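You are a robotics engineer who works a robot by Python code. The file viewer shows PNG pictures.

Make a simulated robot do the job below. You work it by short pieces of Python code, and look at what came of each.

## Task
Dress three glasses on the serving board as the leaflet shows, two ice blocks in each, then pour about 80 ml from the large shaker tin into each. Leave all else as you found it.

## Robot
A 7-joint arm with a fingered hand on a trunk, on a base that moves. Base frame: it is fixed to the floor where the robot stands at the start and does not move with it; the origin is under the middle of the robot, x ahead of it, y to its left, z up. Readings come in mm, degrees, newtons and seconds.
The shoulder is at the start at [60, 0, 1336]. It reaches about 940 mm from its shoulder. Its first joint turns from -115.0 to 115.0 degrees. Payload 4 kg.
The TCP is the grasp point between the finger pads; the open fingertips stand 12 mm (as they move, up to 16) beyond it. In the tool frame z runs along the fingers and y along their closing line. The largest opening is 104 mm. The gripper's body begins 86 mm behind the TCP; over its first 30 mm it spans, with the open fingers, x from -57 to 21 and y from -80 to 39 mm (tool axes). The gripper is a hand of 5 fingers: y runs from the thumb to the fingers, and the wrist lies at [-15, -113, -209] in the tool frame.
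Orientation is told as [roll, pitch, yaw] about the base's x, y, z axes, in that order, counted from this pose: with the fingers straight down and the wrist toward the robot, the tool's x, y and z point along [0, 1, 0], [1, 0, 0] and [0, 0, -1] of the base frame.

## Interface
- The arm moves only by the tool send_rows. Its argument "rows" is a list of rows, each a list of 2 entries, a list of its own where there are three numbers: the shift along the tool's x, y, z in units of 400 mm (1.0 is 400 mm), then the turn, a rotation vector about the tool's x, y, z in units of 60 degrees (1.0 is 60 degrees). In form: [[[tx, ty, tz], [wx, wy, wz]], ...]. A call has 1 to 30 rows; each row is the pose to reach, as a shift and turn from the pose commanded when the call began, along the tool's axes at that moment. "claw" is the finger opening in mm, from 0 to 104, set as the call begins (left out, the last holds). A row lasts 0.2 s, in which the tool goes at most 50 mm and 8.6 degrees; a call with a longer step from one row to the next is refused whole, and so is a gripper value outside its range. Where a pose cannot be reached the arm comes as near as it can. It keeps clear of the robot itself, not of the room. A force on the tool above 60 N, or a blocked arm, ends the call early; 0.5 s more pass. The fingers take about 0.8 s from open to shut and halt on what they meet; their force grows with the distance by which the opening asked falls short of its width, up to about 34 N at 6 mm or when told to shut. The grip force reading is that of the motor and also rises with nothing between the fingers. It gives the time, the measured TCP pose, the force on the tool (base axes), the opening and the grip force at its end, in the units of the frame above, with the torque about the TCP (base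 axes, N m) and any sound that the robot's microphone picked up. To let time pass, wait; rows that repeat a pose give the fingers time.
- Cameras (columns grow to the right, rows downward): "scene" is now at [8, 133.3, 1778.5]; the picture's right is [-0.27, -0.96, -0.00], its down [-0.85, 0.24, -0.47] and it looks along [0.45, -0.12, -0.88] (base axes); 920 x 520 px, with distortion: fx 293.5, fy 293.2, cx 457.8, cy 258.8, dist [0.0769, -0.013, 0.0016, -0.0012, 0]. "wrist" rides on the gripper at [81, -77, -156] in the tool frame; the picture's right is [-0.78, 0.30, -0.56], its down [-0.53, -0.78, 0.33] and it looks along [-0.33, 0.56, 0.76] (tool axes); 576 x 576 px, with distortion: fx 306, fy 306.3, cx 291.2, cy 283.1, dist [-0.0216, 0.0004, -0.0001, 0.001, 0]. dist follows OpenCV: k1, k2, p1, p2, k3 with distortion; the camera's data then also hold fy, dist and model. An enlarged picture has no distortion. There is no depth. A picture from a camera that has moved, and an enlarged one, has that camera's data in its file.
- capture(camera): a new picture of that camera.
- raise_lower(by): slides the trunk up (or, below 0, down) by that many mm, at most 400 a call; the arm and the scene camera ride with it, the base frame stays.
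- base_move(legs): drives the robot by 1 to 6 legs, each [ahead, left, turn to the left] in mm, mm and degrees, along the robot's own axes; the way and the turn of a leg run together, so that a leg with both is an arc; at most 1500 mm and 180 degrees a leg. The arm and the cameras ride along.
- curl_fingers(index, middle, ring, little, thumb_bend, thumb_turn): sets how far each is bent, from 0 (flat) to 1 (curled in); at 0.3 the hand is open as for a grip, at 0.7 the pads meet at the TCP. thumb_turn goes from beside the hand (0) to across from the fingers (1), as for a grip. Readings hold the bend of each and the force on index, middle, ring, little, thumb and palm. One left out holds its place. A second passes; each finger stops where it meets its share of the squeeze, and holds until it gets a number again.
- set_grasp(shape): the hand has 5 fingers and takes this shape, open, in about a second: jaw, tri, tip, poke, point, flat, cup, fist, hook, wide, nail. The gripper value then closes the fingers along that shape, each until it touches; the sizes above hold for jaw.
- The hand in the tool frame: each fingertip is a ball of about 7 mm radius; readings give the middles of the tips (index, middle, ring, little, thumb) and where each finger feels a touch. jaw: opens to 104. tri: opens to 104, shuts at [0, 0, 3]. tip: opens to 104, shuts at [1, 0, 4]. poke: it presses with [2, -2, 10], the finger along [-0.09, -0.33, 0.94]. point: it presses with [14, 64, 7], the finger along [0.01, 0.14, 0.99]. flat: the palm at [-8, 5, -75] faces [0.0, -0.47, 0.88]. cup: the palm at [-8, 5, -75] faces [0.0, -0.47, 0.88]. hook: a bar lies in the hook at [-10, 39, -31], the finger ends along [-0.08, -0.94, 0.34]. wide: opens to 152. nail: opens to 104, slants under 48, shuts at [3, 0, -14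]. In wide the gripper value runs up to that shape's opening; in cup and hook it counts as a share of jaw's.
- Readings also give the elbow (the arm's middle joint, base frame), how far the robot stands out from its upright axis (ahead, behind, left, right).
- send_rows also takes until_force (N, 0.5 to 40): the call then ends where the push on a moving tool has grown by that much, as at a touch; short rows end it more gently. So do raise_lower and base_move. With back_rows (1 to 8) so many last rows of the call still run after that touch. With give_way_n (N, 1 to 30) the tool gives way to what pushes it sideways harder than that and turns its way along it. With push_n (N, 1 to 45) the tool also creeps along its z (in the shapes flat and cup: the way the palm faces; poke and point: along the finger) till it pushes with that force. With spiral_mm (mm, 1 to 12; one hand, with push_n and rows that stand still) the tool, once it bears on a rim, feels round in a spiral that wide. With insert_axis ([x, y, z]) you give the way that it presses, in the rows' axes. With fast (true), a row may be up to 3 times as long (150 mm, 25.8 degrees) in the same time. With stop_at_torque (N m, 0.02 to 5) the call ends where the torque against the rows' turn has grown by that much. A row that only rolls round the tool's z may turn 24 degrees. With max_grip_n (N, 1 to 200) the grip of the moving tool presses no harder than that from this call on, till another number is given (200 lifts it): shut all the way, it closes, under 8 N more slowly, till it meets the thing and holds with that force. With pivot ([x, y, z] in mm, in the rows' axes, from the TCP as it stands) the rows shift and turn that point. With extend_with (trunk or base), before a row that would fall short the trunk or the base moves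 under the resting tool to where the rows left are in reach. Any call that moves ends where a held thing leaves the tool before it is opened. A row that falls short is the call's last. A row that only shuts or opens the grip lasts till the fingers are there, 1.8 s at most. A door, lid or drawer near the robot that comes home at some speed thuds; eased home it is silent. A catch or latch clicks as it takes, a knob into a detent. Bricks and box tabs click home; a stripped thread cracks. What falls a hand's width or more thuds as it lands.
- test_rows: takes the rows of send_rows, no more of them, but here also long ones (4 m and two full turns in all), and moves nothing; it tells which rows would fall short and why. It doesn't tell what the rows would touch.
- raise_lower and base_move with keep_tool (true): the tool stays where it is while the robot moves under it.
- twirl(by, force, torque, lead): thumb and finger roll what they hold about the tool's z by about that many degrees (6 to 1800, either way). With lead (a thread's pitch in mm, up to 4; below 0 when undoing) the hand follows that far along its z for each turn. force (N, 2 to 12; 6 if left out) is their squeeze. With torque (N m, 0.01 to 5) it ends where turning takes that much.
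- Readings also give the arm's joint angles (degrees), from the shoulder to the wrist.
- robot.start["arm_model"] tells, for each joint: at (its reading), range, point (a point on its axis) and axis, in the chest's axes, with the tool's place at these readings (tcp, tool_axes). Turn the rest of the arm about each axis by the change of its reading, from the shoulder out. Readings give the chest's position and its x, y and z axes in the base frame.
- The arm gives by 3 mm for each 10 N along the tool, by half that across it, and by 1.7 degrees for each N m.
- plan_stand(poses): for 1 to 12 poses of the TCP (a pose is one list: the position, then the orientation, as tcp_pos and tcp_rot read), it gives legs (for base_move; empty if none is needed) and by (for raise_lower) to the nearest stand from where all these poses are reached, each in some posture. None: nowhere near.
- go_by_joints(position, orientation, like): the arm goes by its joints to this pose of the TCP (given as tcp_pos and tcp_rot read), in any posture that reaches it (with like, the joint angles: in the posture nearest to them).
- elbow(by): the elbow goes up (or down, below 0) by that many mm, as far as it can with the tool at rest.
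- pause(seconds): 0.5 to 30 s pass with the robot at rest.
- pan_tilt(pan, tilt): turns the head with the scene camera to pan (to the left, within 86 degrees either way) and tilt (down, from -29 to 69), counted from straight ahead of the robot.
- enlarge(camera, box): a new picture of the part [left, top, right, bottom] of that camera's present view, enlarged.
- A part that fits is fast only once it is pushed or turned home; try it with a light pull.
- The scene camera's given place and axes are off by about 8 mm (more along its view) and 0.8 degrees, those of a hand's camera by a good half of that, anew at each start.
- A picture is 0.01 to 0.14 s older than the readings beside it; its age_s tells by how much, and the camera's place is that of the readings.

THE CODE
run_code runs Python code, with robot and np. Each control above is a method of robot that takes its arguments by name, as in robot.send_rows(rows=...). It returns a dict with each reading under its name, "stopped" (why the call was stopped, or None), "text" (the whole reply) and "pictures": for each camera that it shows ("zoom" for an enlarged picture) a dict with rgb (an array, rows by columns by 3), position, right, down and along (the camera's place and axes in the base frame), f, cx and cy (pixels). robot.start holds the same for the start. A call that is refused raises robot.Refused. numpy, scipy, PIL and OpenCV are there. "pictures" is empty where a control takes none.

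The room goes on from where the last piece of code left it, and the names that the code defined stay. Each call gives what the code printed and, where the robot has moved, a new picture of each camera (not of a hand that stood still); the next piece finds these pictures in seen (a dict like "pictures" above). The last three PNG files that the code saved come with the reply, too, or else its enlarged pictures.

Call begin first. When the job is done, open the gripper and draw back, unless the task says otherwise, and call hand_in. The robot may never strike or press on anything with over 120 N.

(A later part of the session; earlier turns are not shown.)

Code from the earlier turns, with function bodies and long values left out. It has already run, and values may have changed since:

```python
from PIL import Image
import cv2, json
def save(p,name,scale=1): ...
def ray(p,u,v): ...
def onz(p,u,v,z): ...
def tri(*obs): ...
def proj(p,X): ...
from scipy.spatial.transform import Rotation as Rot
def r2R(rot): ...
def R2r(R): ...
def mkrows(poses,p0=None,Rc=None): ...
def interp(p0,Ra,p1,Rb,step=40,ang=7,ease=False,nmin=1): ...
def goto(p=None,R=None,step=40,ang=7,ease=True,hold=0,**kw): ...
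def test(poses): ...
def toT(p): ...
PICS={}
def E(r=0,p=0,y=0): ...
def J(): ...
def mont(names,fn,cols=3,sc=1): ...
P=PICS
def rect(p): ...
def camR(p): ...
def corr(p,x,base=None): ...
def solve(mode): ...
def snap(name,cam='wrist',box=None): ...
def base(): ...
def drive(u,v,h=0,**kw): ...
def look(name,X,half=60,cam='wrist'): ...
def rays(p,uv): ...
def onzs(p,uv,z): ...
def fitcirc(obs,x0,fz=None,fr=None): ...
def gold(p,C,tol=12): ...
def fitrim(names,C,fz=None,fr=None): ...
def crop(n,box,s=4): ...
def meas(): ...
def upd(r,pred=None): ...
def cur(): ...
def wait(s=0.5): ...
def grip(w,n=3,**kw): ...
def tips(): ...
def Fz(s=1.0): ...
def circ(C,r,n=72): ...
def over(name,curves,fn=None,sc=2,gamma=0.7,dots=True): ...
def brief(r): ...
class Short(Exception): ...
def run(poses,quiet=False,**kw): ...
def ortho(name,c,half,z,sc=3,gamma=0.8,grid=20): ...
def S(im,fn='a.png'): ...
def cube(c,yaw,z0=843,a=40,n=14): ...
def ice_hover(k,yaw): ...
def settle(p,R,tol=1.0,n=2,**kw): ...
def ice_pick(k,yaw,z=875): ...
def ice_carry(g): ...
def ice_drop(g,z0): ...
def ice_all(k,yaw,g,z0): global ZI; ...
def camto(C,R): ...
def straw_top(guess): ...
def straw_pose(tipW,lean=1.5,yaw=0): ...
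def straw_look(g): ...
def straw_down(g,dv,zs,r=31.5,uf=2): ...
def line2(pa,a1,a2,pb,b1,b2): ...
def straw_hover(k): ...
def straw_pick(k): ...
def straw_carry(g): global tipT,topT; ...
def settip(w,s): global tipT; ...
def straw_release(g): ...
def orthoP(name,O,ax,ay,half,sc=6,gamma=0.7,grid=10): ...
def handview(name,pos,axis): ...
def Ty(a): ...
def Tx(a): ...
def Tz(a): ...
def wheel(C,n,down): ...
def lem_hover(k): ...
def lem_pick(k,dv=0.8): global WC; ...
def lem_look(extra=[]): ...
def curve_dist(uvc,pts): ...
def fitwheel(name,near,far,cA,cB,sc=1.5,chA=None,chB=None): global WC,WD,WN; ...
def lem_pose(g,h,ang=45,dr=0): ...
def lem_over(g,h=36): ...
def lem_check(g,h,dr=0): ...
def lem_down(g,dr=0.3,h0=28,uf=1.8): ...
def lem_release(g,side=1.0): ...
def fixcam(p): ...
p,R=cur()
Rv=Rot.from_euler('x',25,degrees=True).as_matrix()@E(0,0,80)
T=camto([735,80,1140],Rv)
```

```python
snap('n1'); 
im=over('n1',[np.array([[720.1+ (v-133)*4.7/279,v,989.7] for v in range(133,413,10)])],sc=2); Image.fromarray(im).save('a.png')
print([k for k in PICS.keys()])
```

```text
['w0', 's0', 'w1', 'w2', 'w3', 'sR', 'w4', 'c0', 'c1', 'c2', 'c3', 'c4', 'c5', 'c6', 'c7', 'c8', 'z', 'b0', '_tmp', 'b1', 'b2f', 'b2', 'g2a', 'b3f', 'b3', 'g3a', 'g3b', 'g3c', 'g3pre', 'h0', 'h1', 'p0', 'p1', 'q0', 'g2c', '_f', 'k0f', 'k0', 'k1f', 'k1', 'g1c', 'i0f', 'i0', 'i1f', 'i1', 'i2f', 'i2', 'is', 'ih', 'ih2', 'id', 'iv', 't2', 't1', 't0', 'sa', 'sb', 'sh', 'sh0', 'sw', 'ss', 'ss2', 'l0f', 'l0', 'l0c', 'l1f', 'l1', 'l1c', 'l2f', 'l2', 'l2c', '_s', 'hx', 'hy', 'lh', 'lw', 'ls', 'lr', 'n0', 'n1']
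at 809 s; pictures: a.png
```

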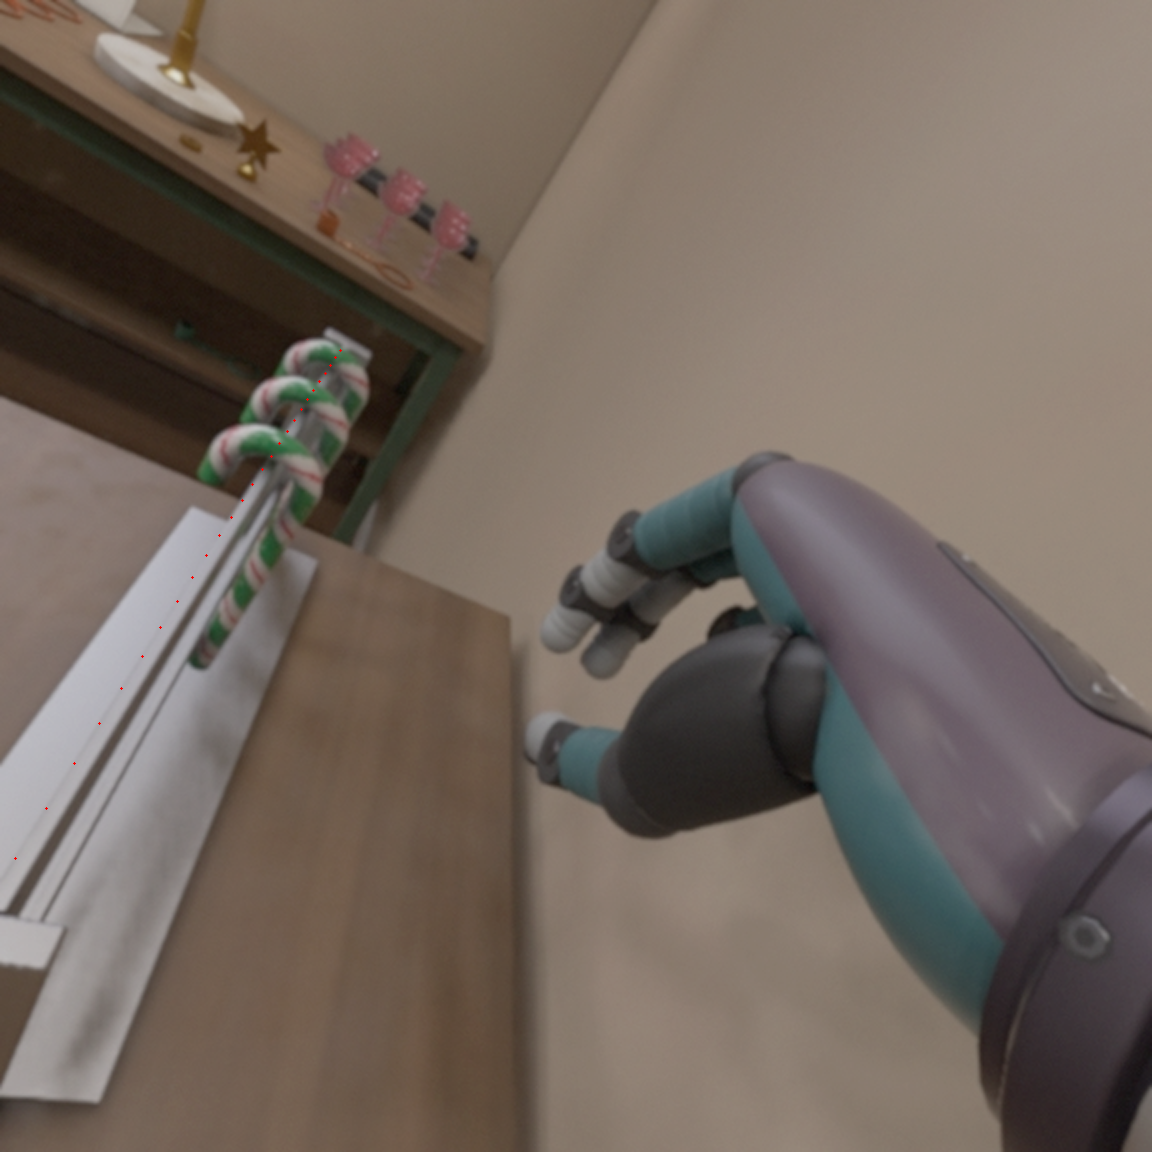

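```python
for k in ['c0','c1','c2','c3','c4','c5','c6','c7','c8','z']: print(k,PICS[k]['rgb'].shape,PICS[k]['cam'] if 'cam' in PICS[k] else None)
ims=[cv2.resize(PICS[k]['rgb'],(400,400)) for k in ['c0','c1','c2','c3','c4','c5','c6','c7','c8']]
Image.fromarray(np.vstack([np.hstack(ims[i*3:i*3+3]) for i in range(3)])).save('a.png')
ims=[ortho(k,(723,320),100,998,sc=3) for k in ['l0f','l1f','l2f']]
Image.fromarray(np.hstack(ims)).save('b.png')
```

```text
c0 (576, 576, 3) wrist
c1 (576, 576, 3) wrist
c2 (576, 576, 3) wrist
c3 (576, 576, 3) wrist
c4 (576, 576, 3) wrist
c5 (576, 576, 3) wrist
c6 (576, 576, 3) wrist
c7 (576, 576, 3) wrist
c8 (576, 576, 3) wrist
z (576, 576, 3) wrist
at 809 s; pictures: a.png, b.png
```

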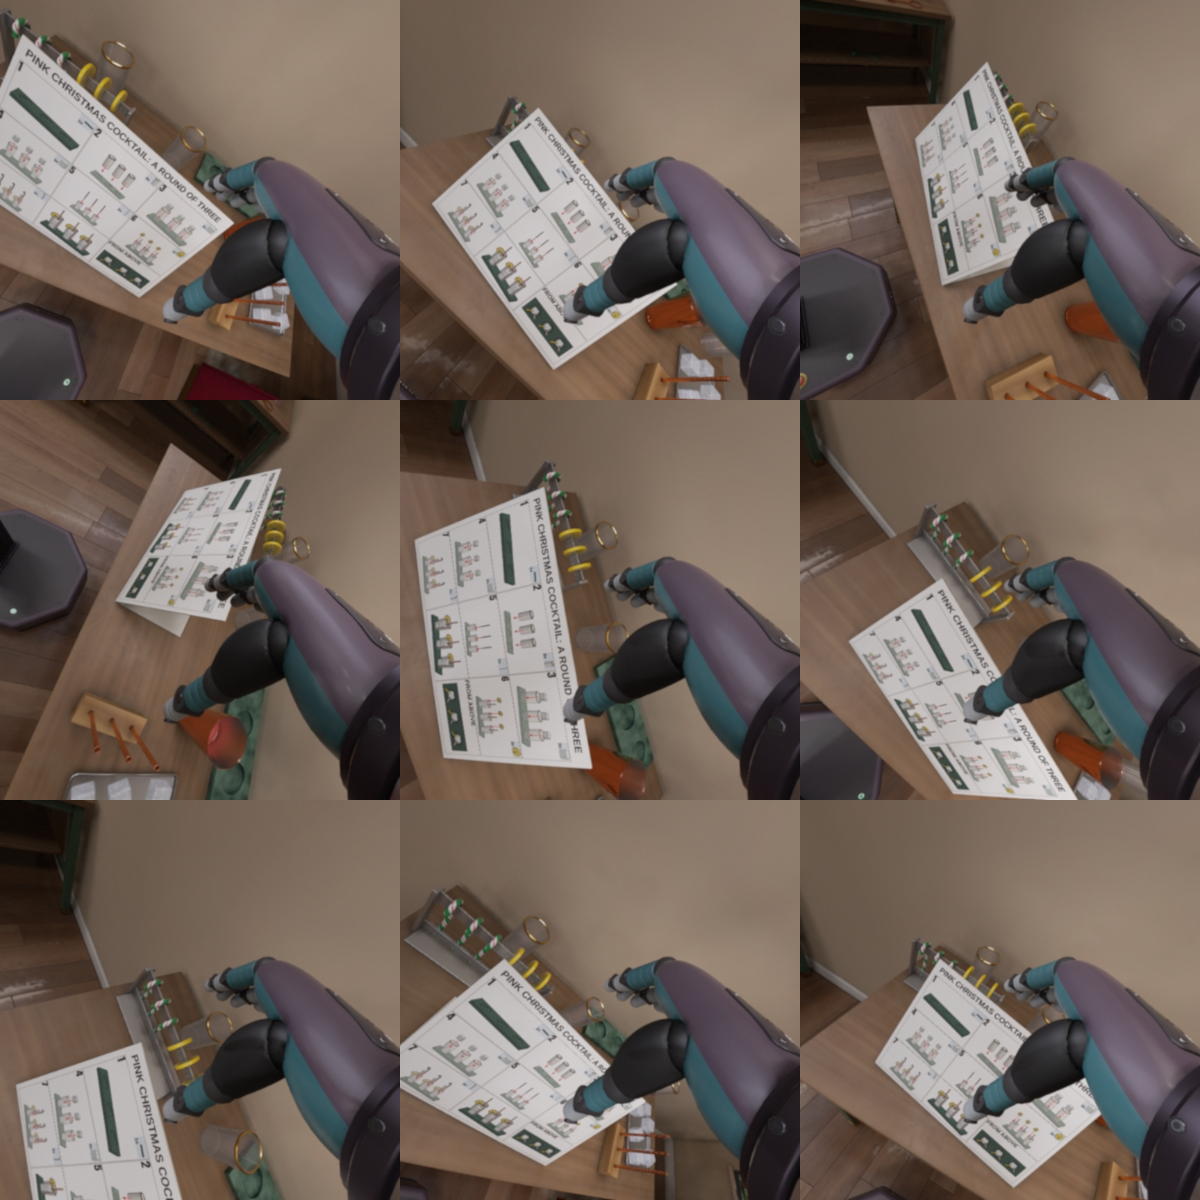

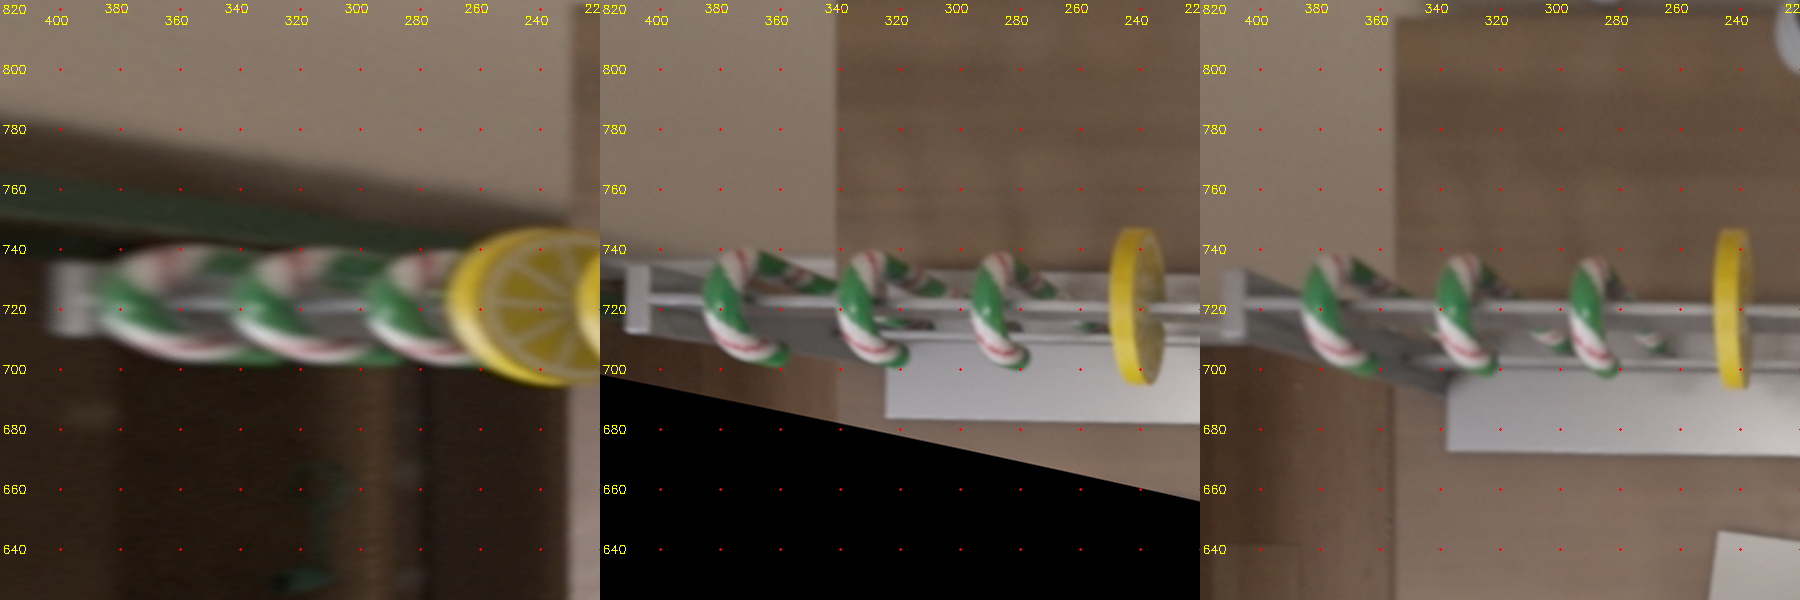

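```python
ims=[cv2.resize(PICS[k]['rgb'],(576,576)) for k in ['z','w1','w2','w3','w4','s0']]
Image.fromarray(np.vstack([np.hstack(ims[i*3:i*3+3]) for i in range(2)])).save('a.png')
p=snap('s1','scene'); Image.fromarray(cv2.resize(p['rgb'],None,fx=1.5,fy=1.5)).save('b.png')
```

```text
at 809 s; pictures: a.png, b.png
```

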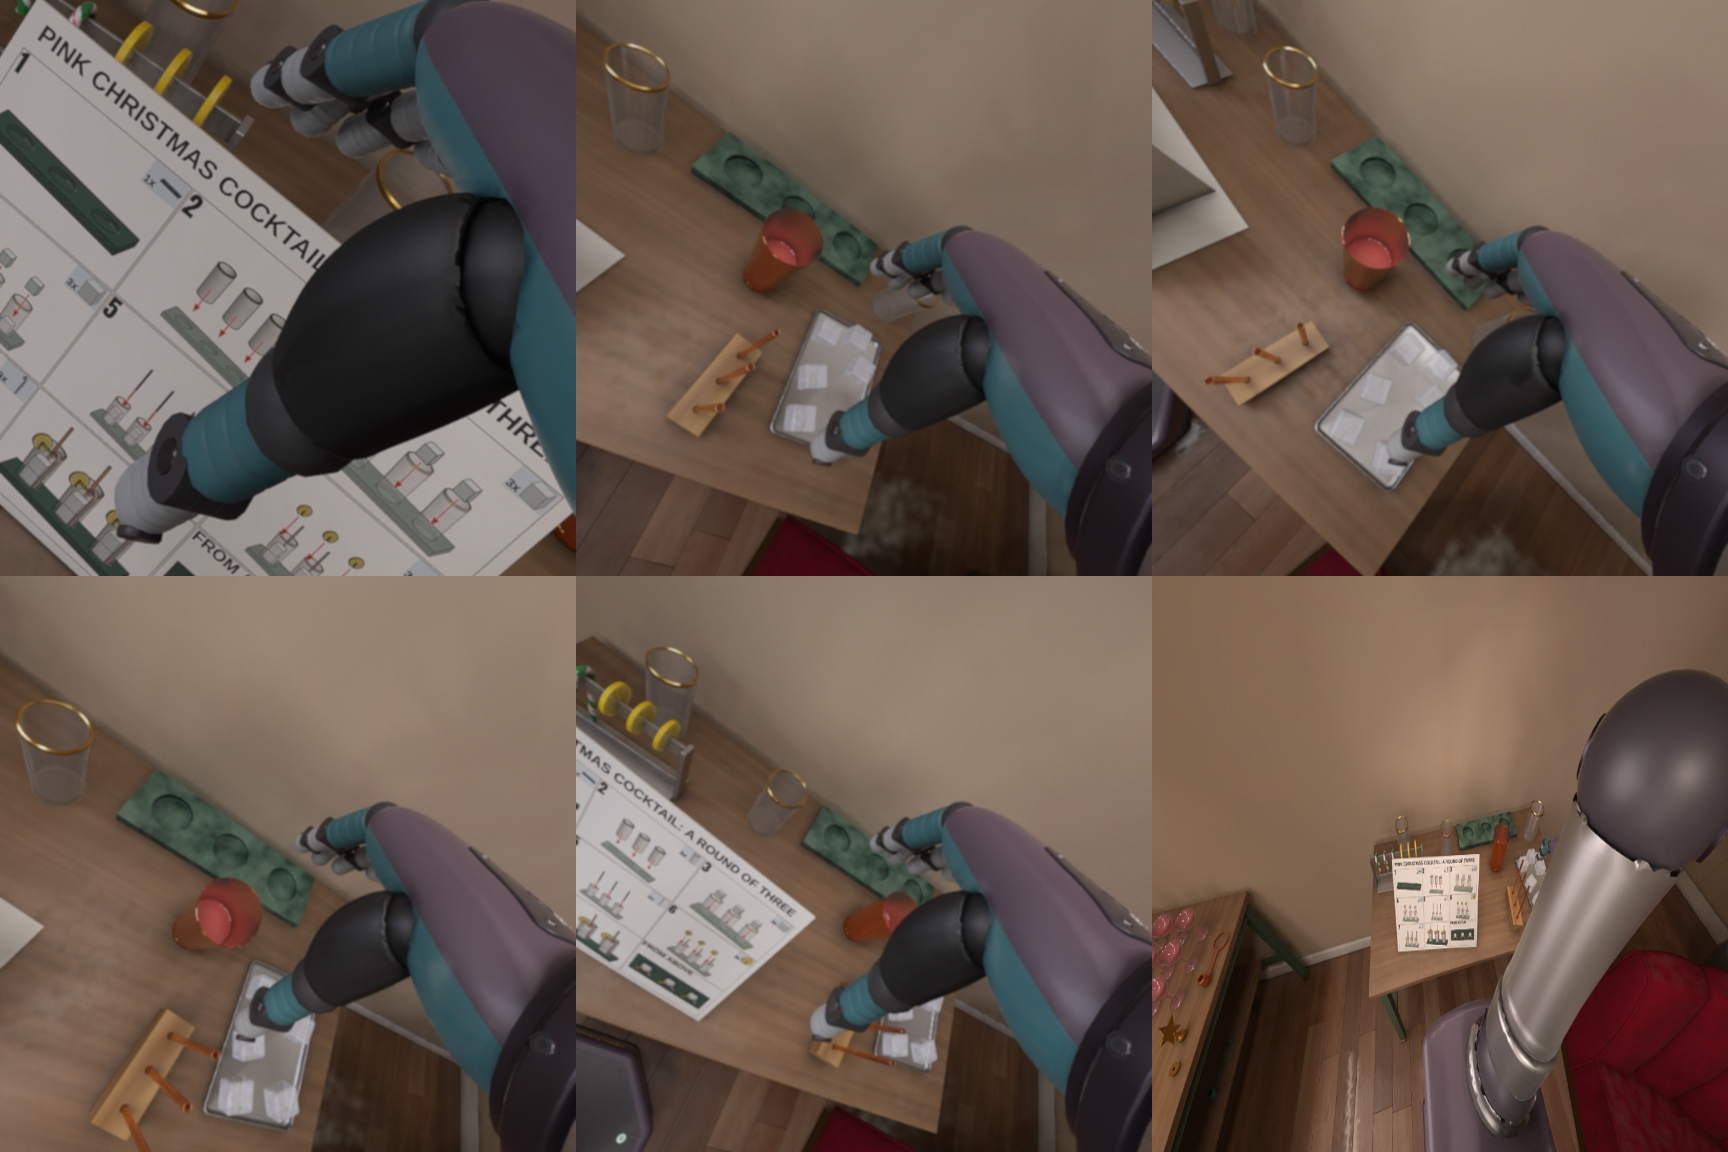

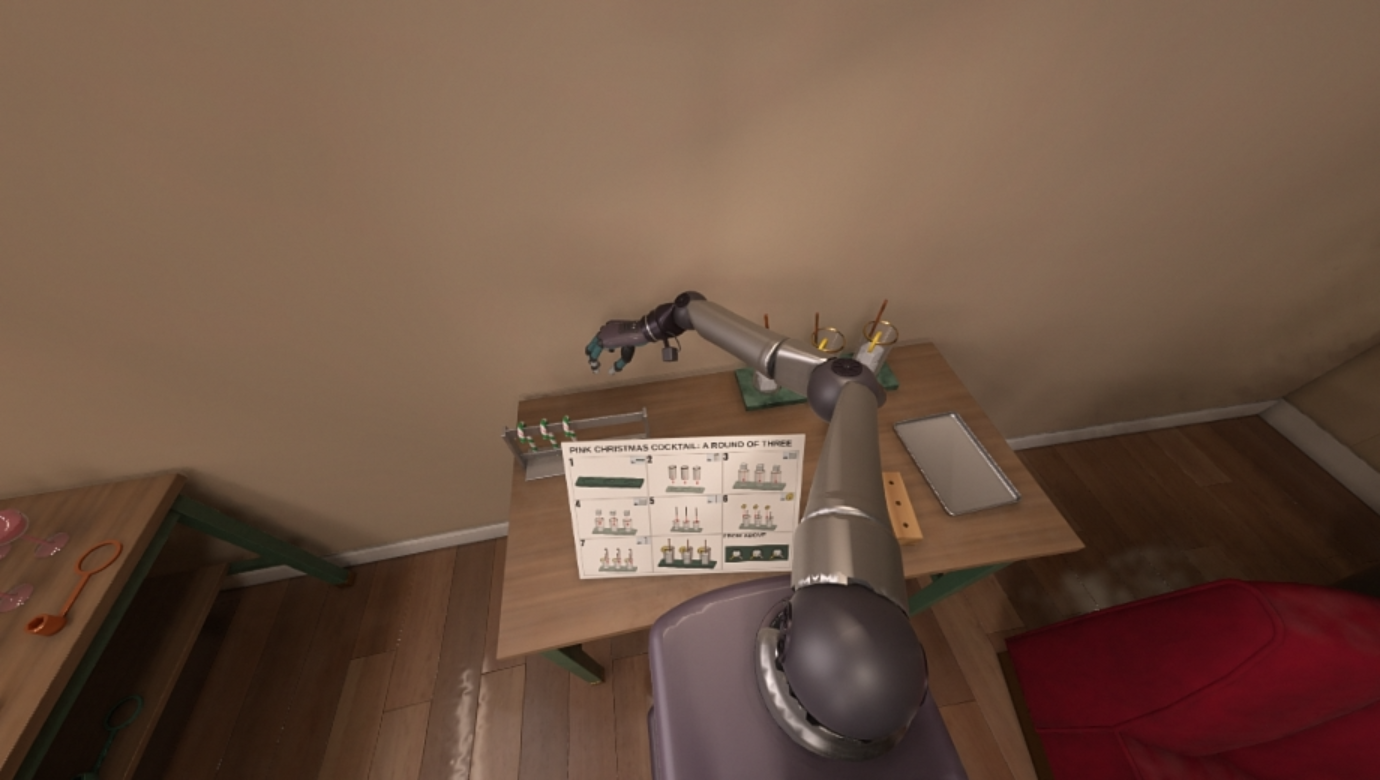

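```python
a=snap('lf1','scene',[380,350,450,390]); b=snap('lf2','scene',[425,350,495,390]); c=snap('lf3','scene',[470,345,540,385])
for n,k in zip('abc',['lf1','lf2','lf3']): Image.fromarray(cv2.resize(PICS[k]['rgb'],None,fx=1.4,fy=1.4,interpolation=cv2.INTER_CUBIC)).save(n+'.png')
```

```text
at 809 s; pictures: a.png, b.png, c.png
```

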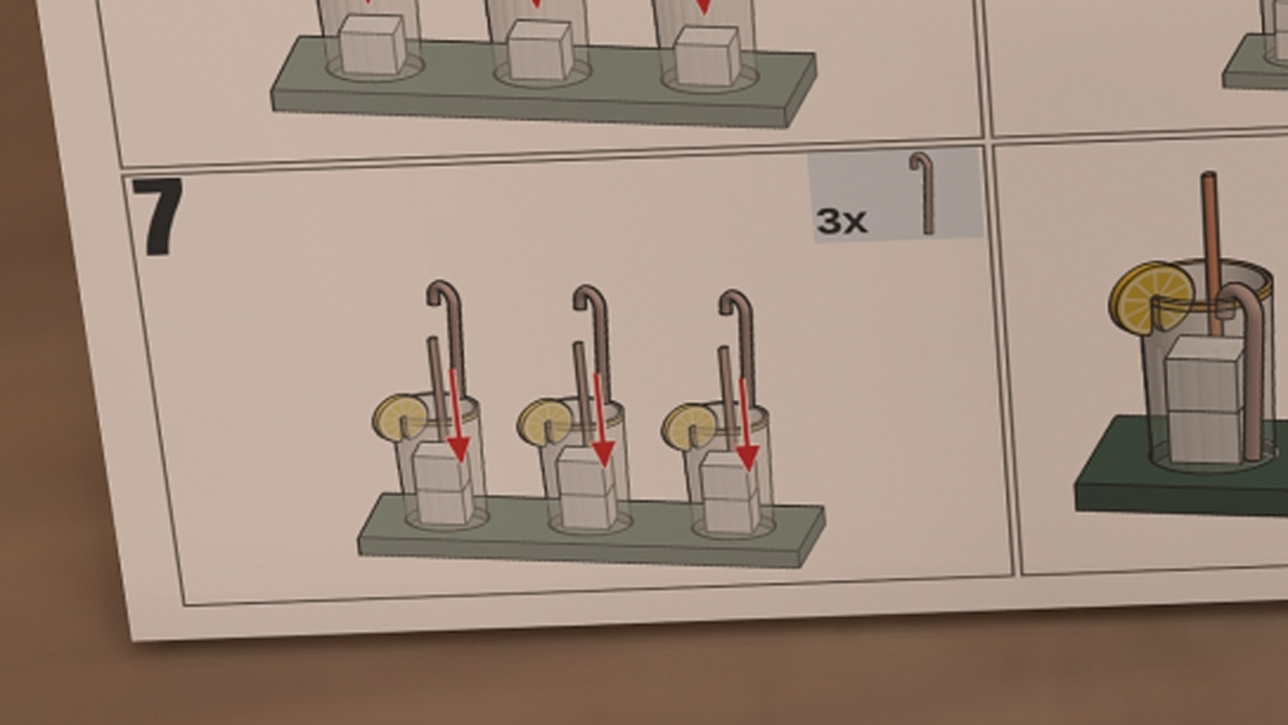

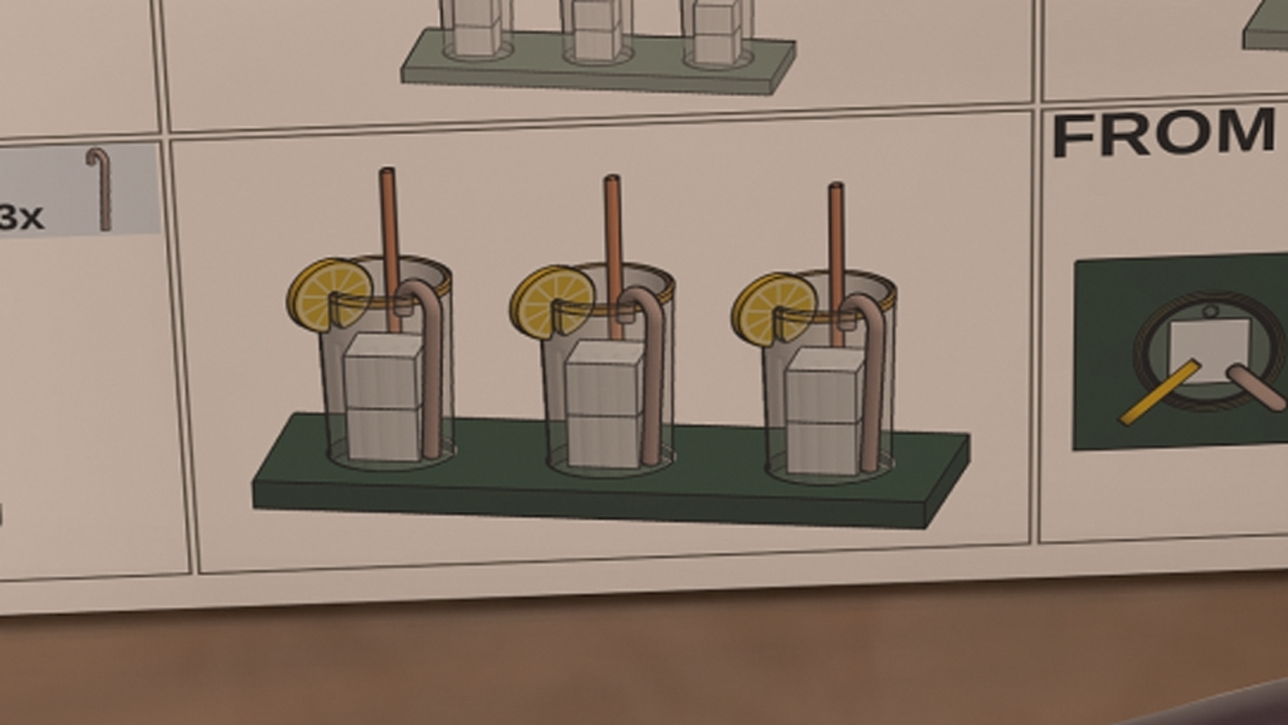

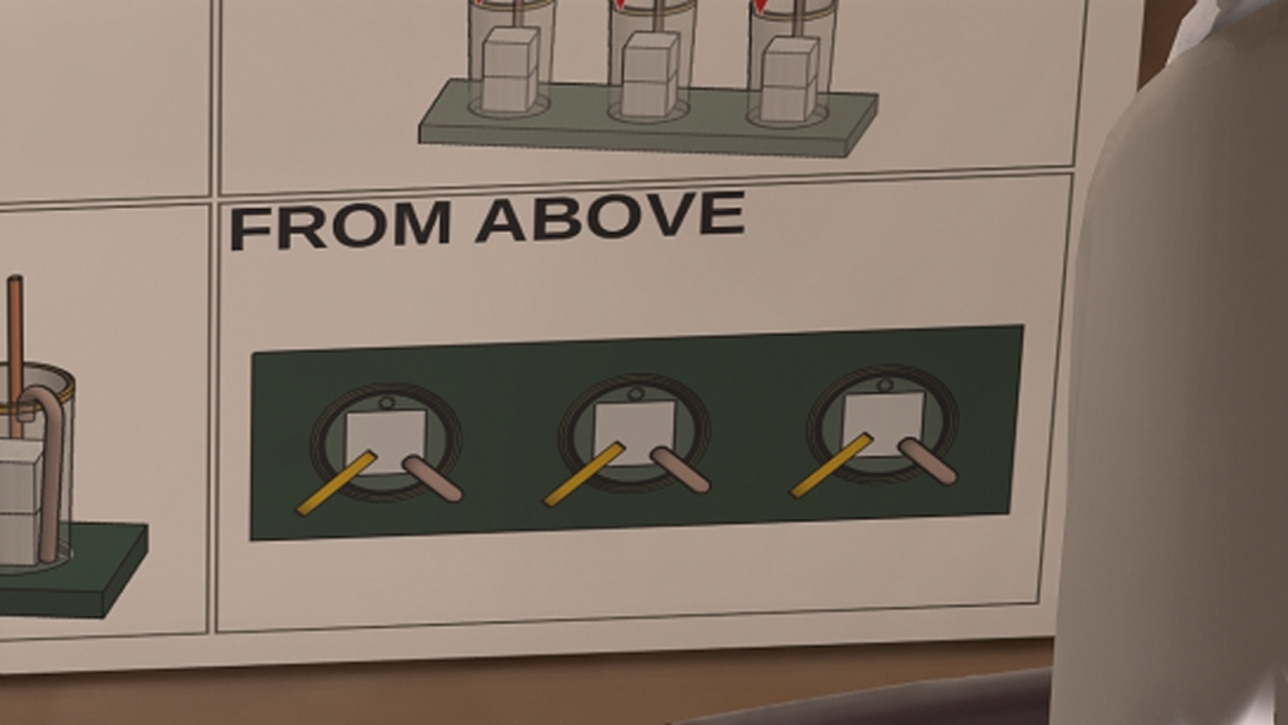

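```python
p,R=cur()
goto(p+[0,0,60],R,quiet=True); J()
for w in [30,24,18,12,6,0,24]:
    r=run([cur()]*3,claw=w,quiet=True); print(w,r['fingertips'])
R89=E(0,0,89)
for v in [290,335,380]:
    print(test([(np.array([723.5,v,1080.]),R89),(np.array([723.5,v,1000.]),R89),(np.array([723.5,v,1170.]),R89)])[:400])
print([ (j['range']) for j in robot.start['arm_model']['joints']] if 'joints' in robot.start['arm_model'] else robot.start['arm_model'])
```

```text
joints [25.8, 94.2, 82.8, 57.5, -29.1, 52.1, -73.7] elbow [ 525. -171. 1280.] trunk [-888.0, 102.0]
30 [[8.8, 22.1, 4.0], [-9.4, 23.1, 4.2], [-24.6, -6.4, -56.4], [-36.0, -8.1, -62.0], [-0.3, -22.7, 3.0]]
24 [[8.9, 18.8, 3.6], [-9.4, 19.2, 3.0], [-24.6, -6.4, -56.4], [-35.9, -7.6, -61.6], [-0.2, -19.1, 2.4]]
18 [[9.2, 15.8, 3.9], [-9.2, 15.3, 3.3], [-24.6, -6.4, -56.4], [-35.9, -7.6, -61.6], [-0.6, -17.0, 3.1]]
12 [[7.8, 13.1, 5.1], [-9.2, 12.9, 4.4], [-24.6, -6.4, -56.4], [-35.9, -7.6, -61.6], [0.1, -13.2, 3.0]]
6 [[8.9, 10.1, 3.7], [-9.5, 10.4, 3.9], [-24.6, -6.4, -56.4], [-35.9, -9.4, -62.4], [1.0, -10.4, 3.0]]
0 [[9.1, 4.9, 3.9], [-9.3, 4.5, 3.1], [-23.8, -7.7, -63.1], [-35.9, -8.0, -67.9], [-0.4, -3.1, 2.3]]
24 [[8.5, 17.9, 3.7], [-7.4, 19.3, 4.1], [-24.8, -6.9, -54.1], [-35.7, -8.1, -62.1], [-0.3, -20.0, 3.6]]
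every row is in reach
fingertips at the last pose, as now bent (base frame): [[524.0, 577.0, 1165.0], [539.0, 583.0, 1165.0], [566.0, 566.0, 1224.0], [576.0, 570.0, 1231.0], [548.0, 544.0, 1166.0]]
every row is in reach
fingertips at the last pose, as now bent (base frame): [[505.0, 618.0, 1165.0], [521.0, 624.0, 1165.0], [547.0, 607.0, 1224.0], [558.0, 611.0, 1231.0], [529.0, 585.0, 1166.0]]
every row is in reach
fingertips at the last pose, as now bent (base frame): [[487.0, 659.0, 1165.0], [502.0, 665.0, 1165.0], [529.0, 648.0, 1224.0], [539.0, 652.0, 1231.0], [511.0, 626.0, 1166.0]]
{'at': [55.54, 45.35, -8.12, 115.94, -86.96, -37.31, 33.12], 'range': [[-112.0, 112.0], [-18.0, 155.0], [-147.0, 147.0], [2.0, 152.0], [-164.0, 164.0], [-115.0, 115.0], [-172.0, 172.0]], 'point': [[58.9, 0.8, -99.8], [58.9, 0.9, 0.2], [101.1, -60.6, 74.0], [199.5, -204.2, 246.4], [207.8, -241.4, 141.1], [225.4, -320.3, -82.8], [267.6, -320.4, -138.6]], 'axis': [[0.0009, -0.0007, -1.0], [0.8245, 0.5659, 0.0003], [0.4019, -0.5861, 0.7035], [0.8725, 0.4782, -0.1001], [0.074, -0.3318, -0.9405], [-0.436, 0.8374, -0.3297], [0.6025, -0.0006, -0.7981]], 'slides': [False, False, False, False, False, False, False], 'tcp': [339.1, -305.5, -291.9], 'tool_axes': [[0.0001, 1.0, -0.0006], [1.0, -0.0001, 0.0009], [0.0009, -0.0006, -1.0]]}
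at 821 s; pictures: scene, wrist
```

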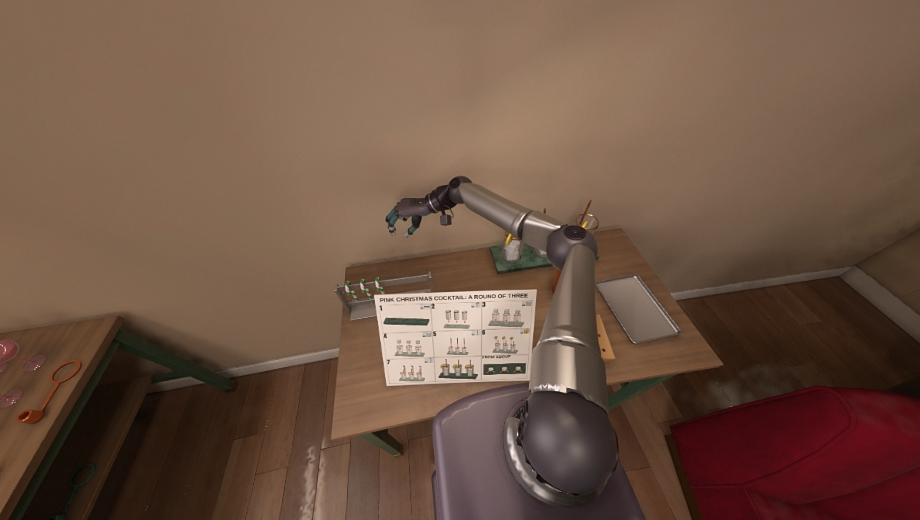

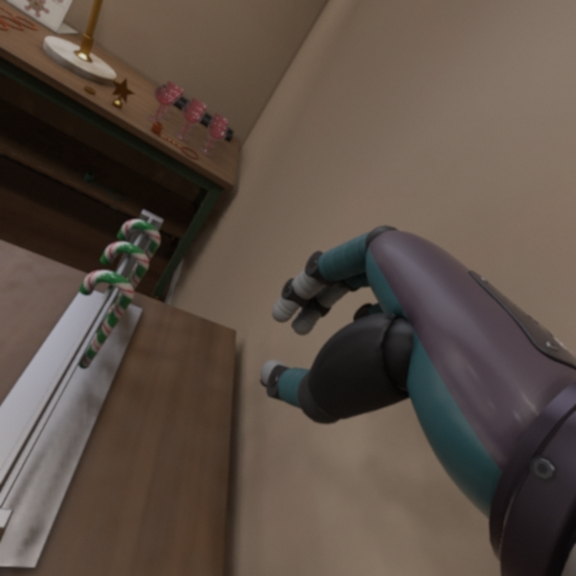

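```python
look('n2',[727,291,950],90)
goto([804,367,1060],R89,quiet=True); J()
look('n3',[723,335,995],75); snap('n3f')
Image.fromarray(np.hstack([over('n0',[],sc=1.5),over('n2',[],sc=1.5)])).save('a.png')
Image.fromarray(ortho('n3',(723,335),70,995,sc=6,grid=10)).save('b.png')
```

```text
joints [-6.7, 84.6, 66.9, 38.1, -36.5, 57.7, -58.9] elbow [ 556.   19. 1331.] trunk [-888.0, 102.0]
at 823 s; pictures: scene, wrist, a.png, b.png
```

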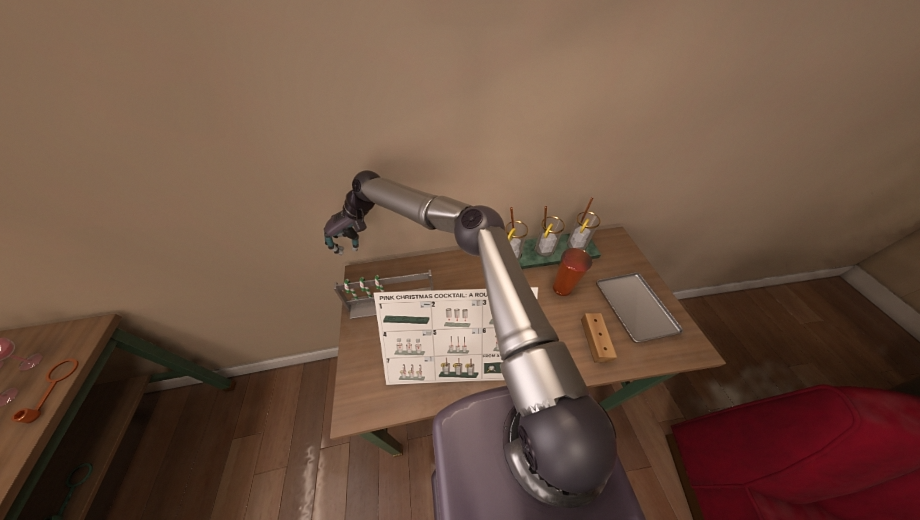

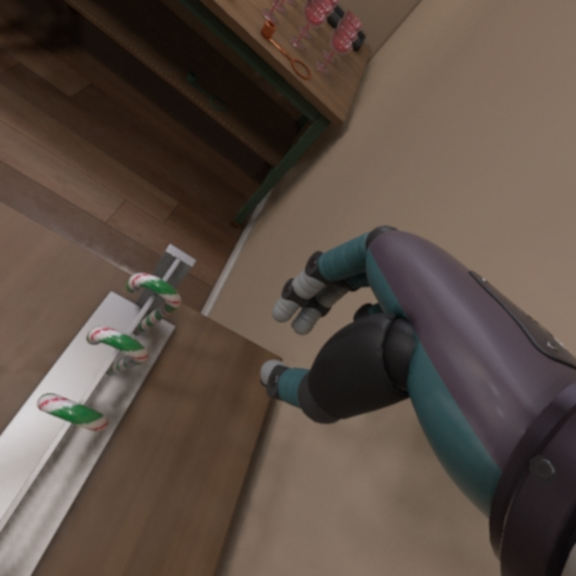

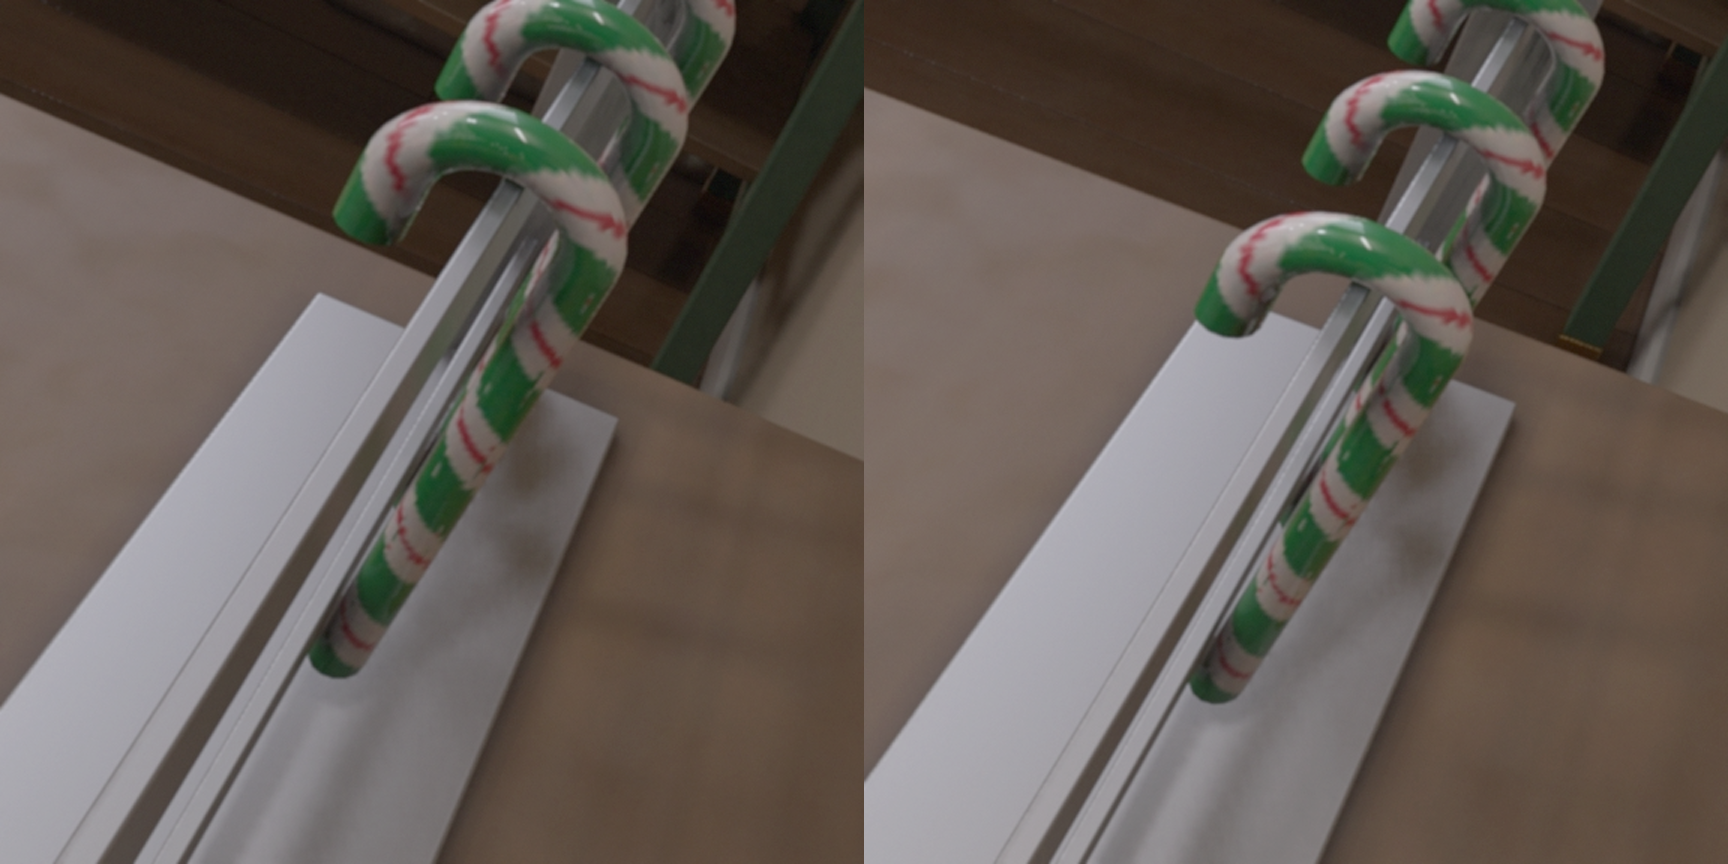

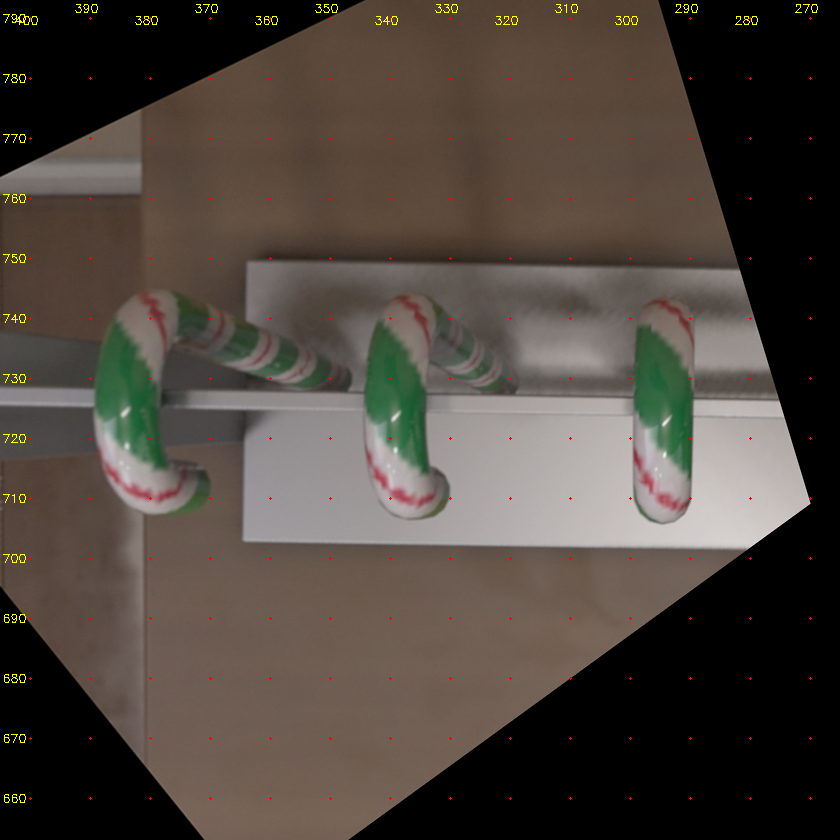

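```python
wait(0.6)
look('n3',[723,325,995],75)
print(PICS['n3']['position'],PICS['n3f']['position'])
goto([723.5,292,1060],R89,quiet=True); wait(0.6); look('n4',[723,300,985],55)
def cane(c,yaw=0,lean=4,Rr=14.5,L=122,Ls=12,n=60):
    # c: apex centreline; +X = shaft side along direction yaw (deg from +u)
    a=np.linspace(-90,90,n//2)*np.pi/180
    arc=np.stack([Rr*np.sin(a),Rr*np.cos(a)],1)
    sh=np.stack([np.full(n,Rr),-np.linspace(0,L,n)],1); se=np.stack([np.full(6,-Rr),-np.linspace(Ls,0,6)],1)
    q=np.vstack([se,arc,sh]); l=np.radians(lean)
    q=q@np.array([[np.cos(l),-np.sin(l)],[np.sin(l),np.cos(l)]])
    q[:,1]-=Rr
    d=np.array([np.cos(np.radians(yaw)),np.sin(np.radians(yaw)),0])
    return np.array(c)+q[:,:1]*d+q[:,1:]*np.array([0,0,1.])
ims=[orthoP(k,(724,293,990),(1,0,0),(0,0,1),(35,40),sc=7) for k in ['n0','n2','n4']]
Image.fromarray(np.hstack(ims)).save('a.png')
Image.fromarray(np.hstack([ortho('n3',(723,335),70,995,sc=6,grid=10),ortho('n4',(723,335),70,995,sc=6,grid=10)])).save('b.png')
for k in ['n0','n2','n4','n3']: print(k,PICS[k]['position'].round(1))
```

```text
[ 724.10243241  293.74348682 1212.94870937] [ 724.03209292  293.69065743 1213.03370971]
n0 [ 736.7   83.9 1138.1]
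n2 [ 737.    83.4 1200.2]
n4 [ 644.9  221.3 1211.7]
n3 [ 724.1  293.7 1212.9]
at 826 s; pictures: scene, wrist, a.png, b.png
```

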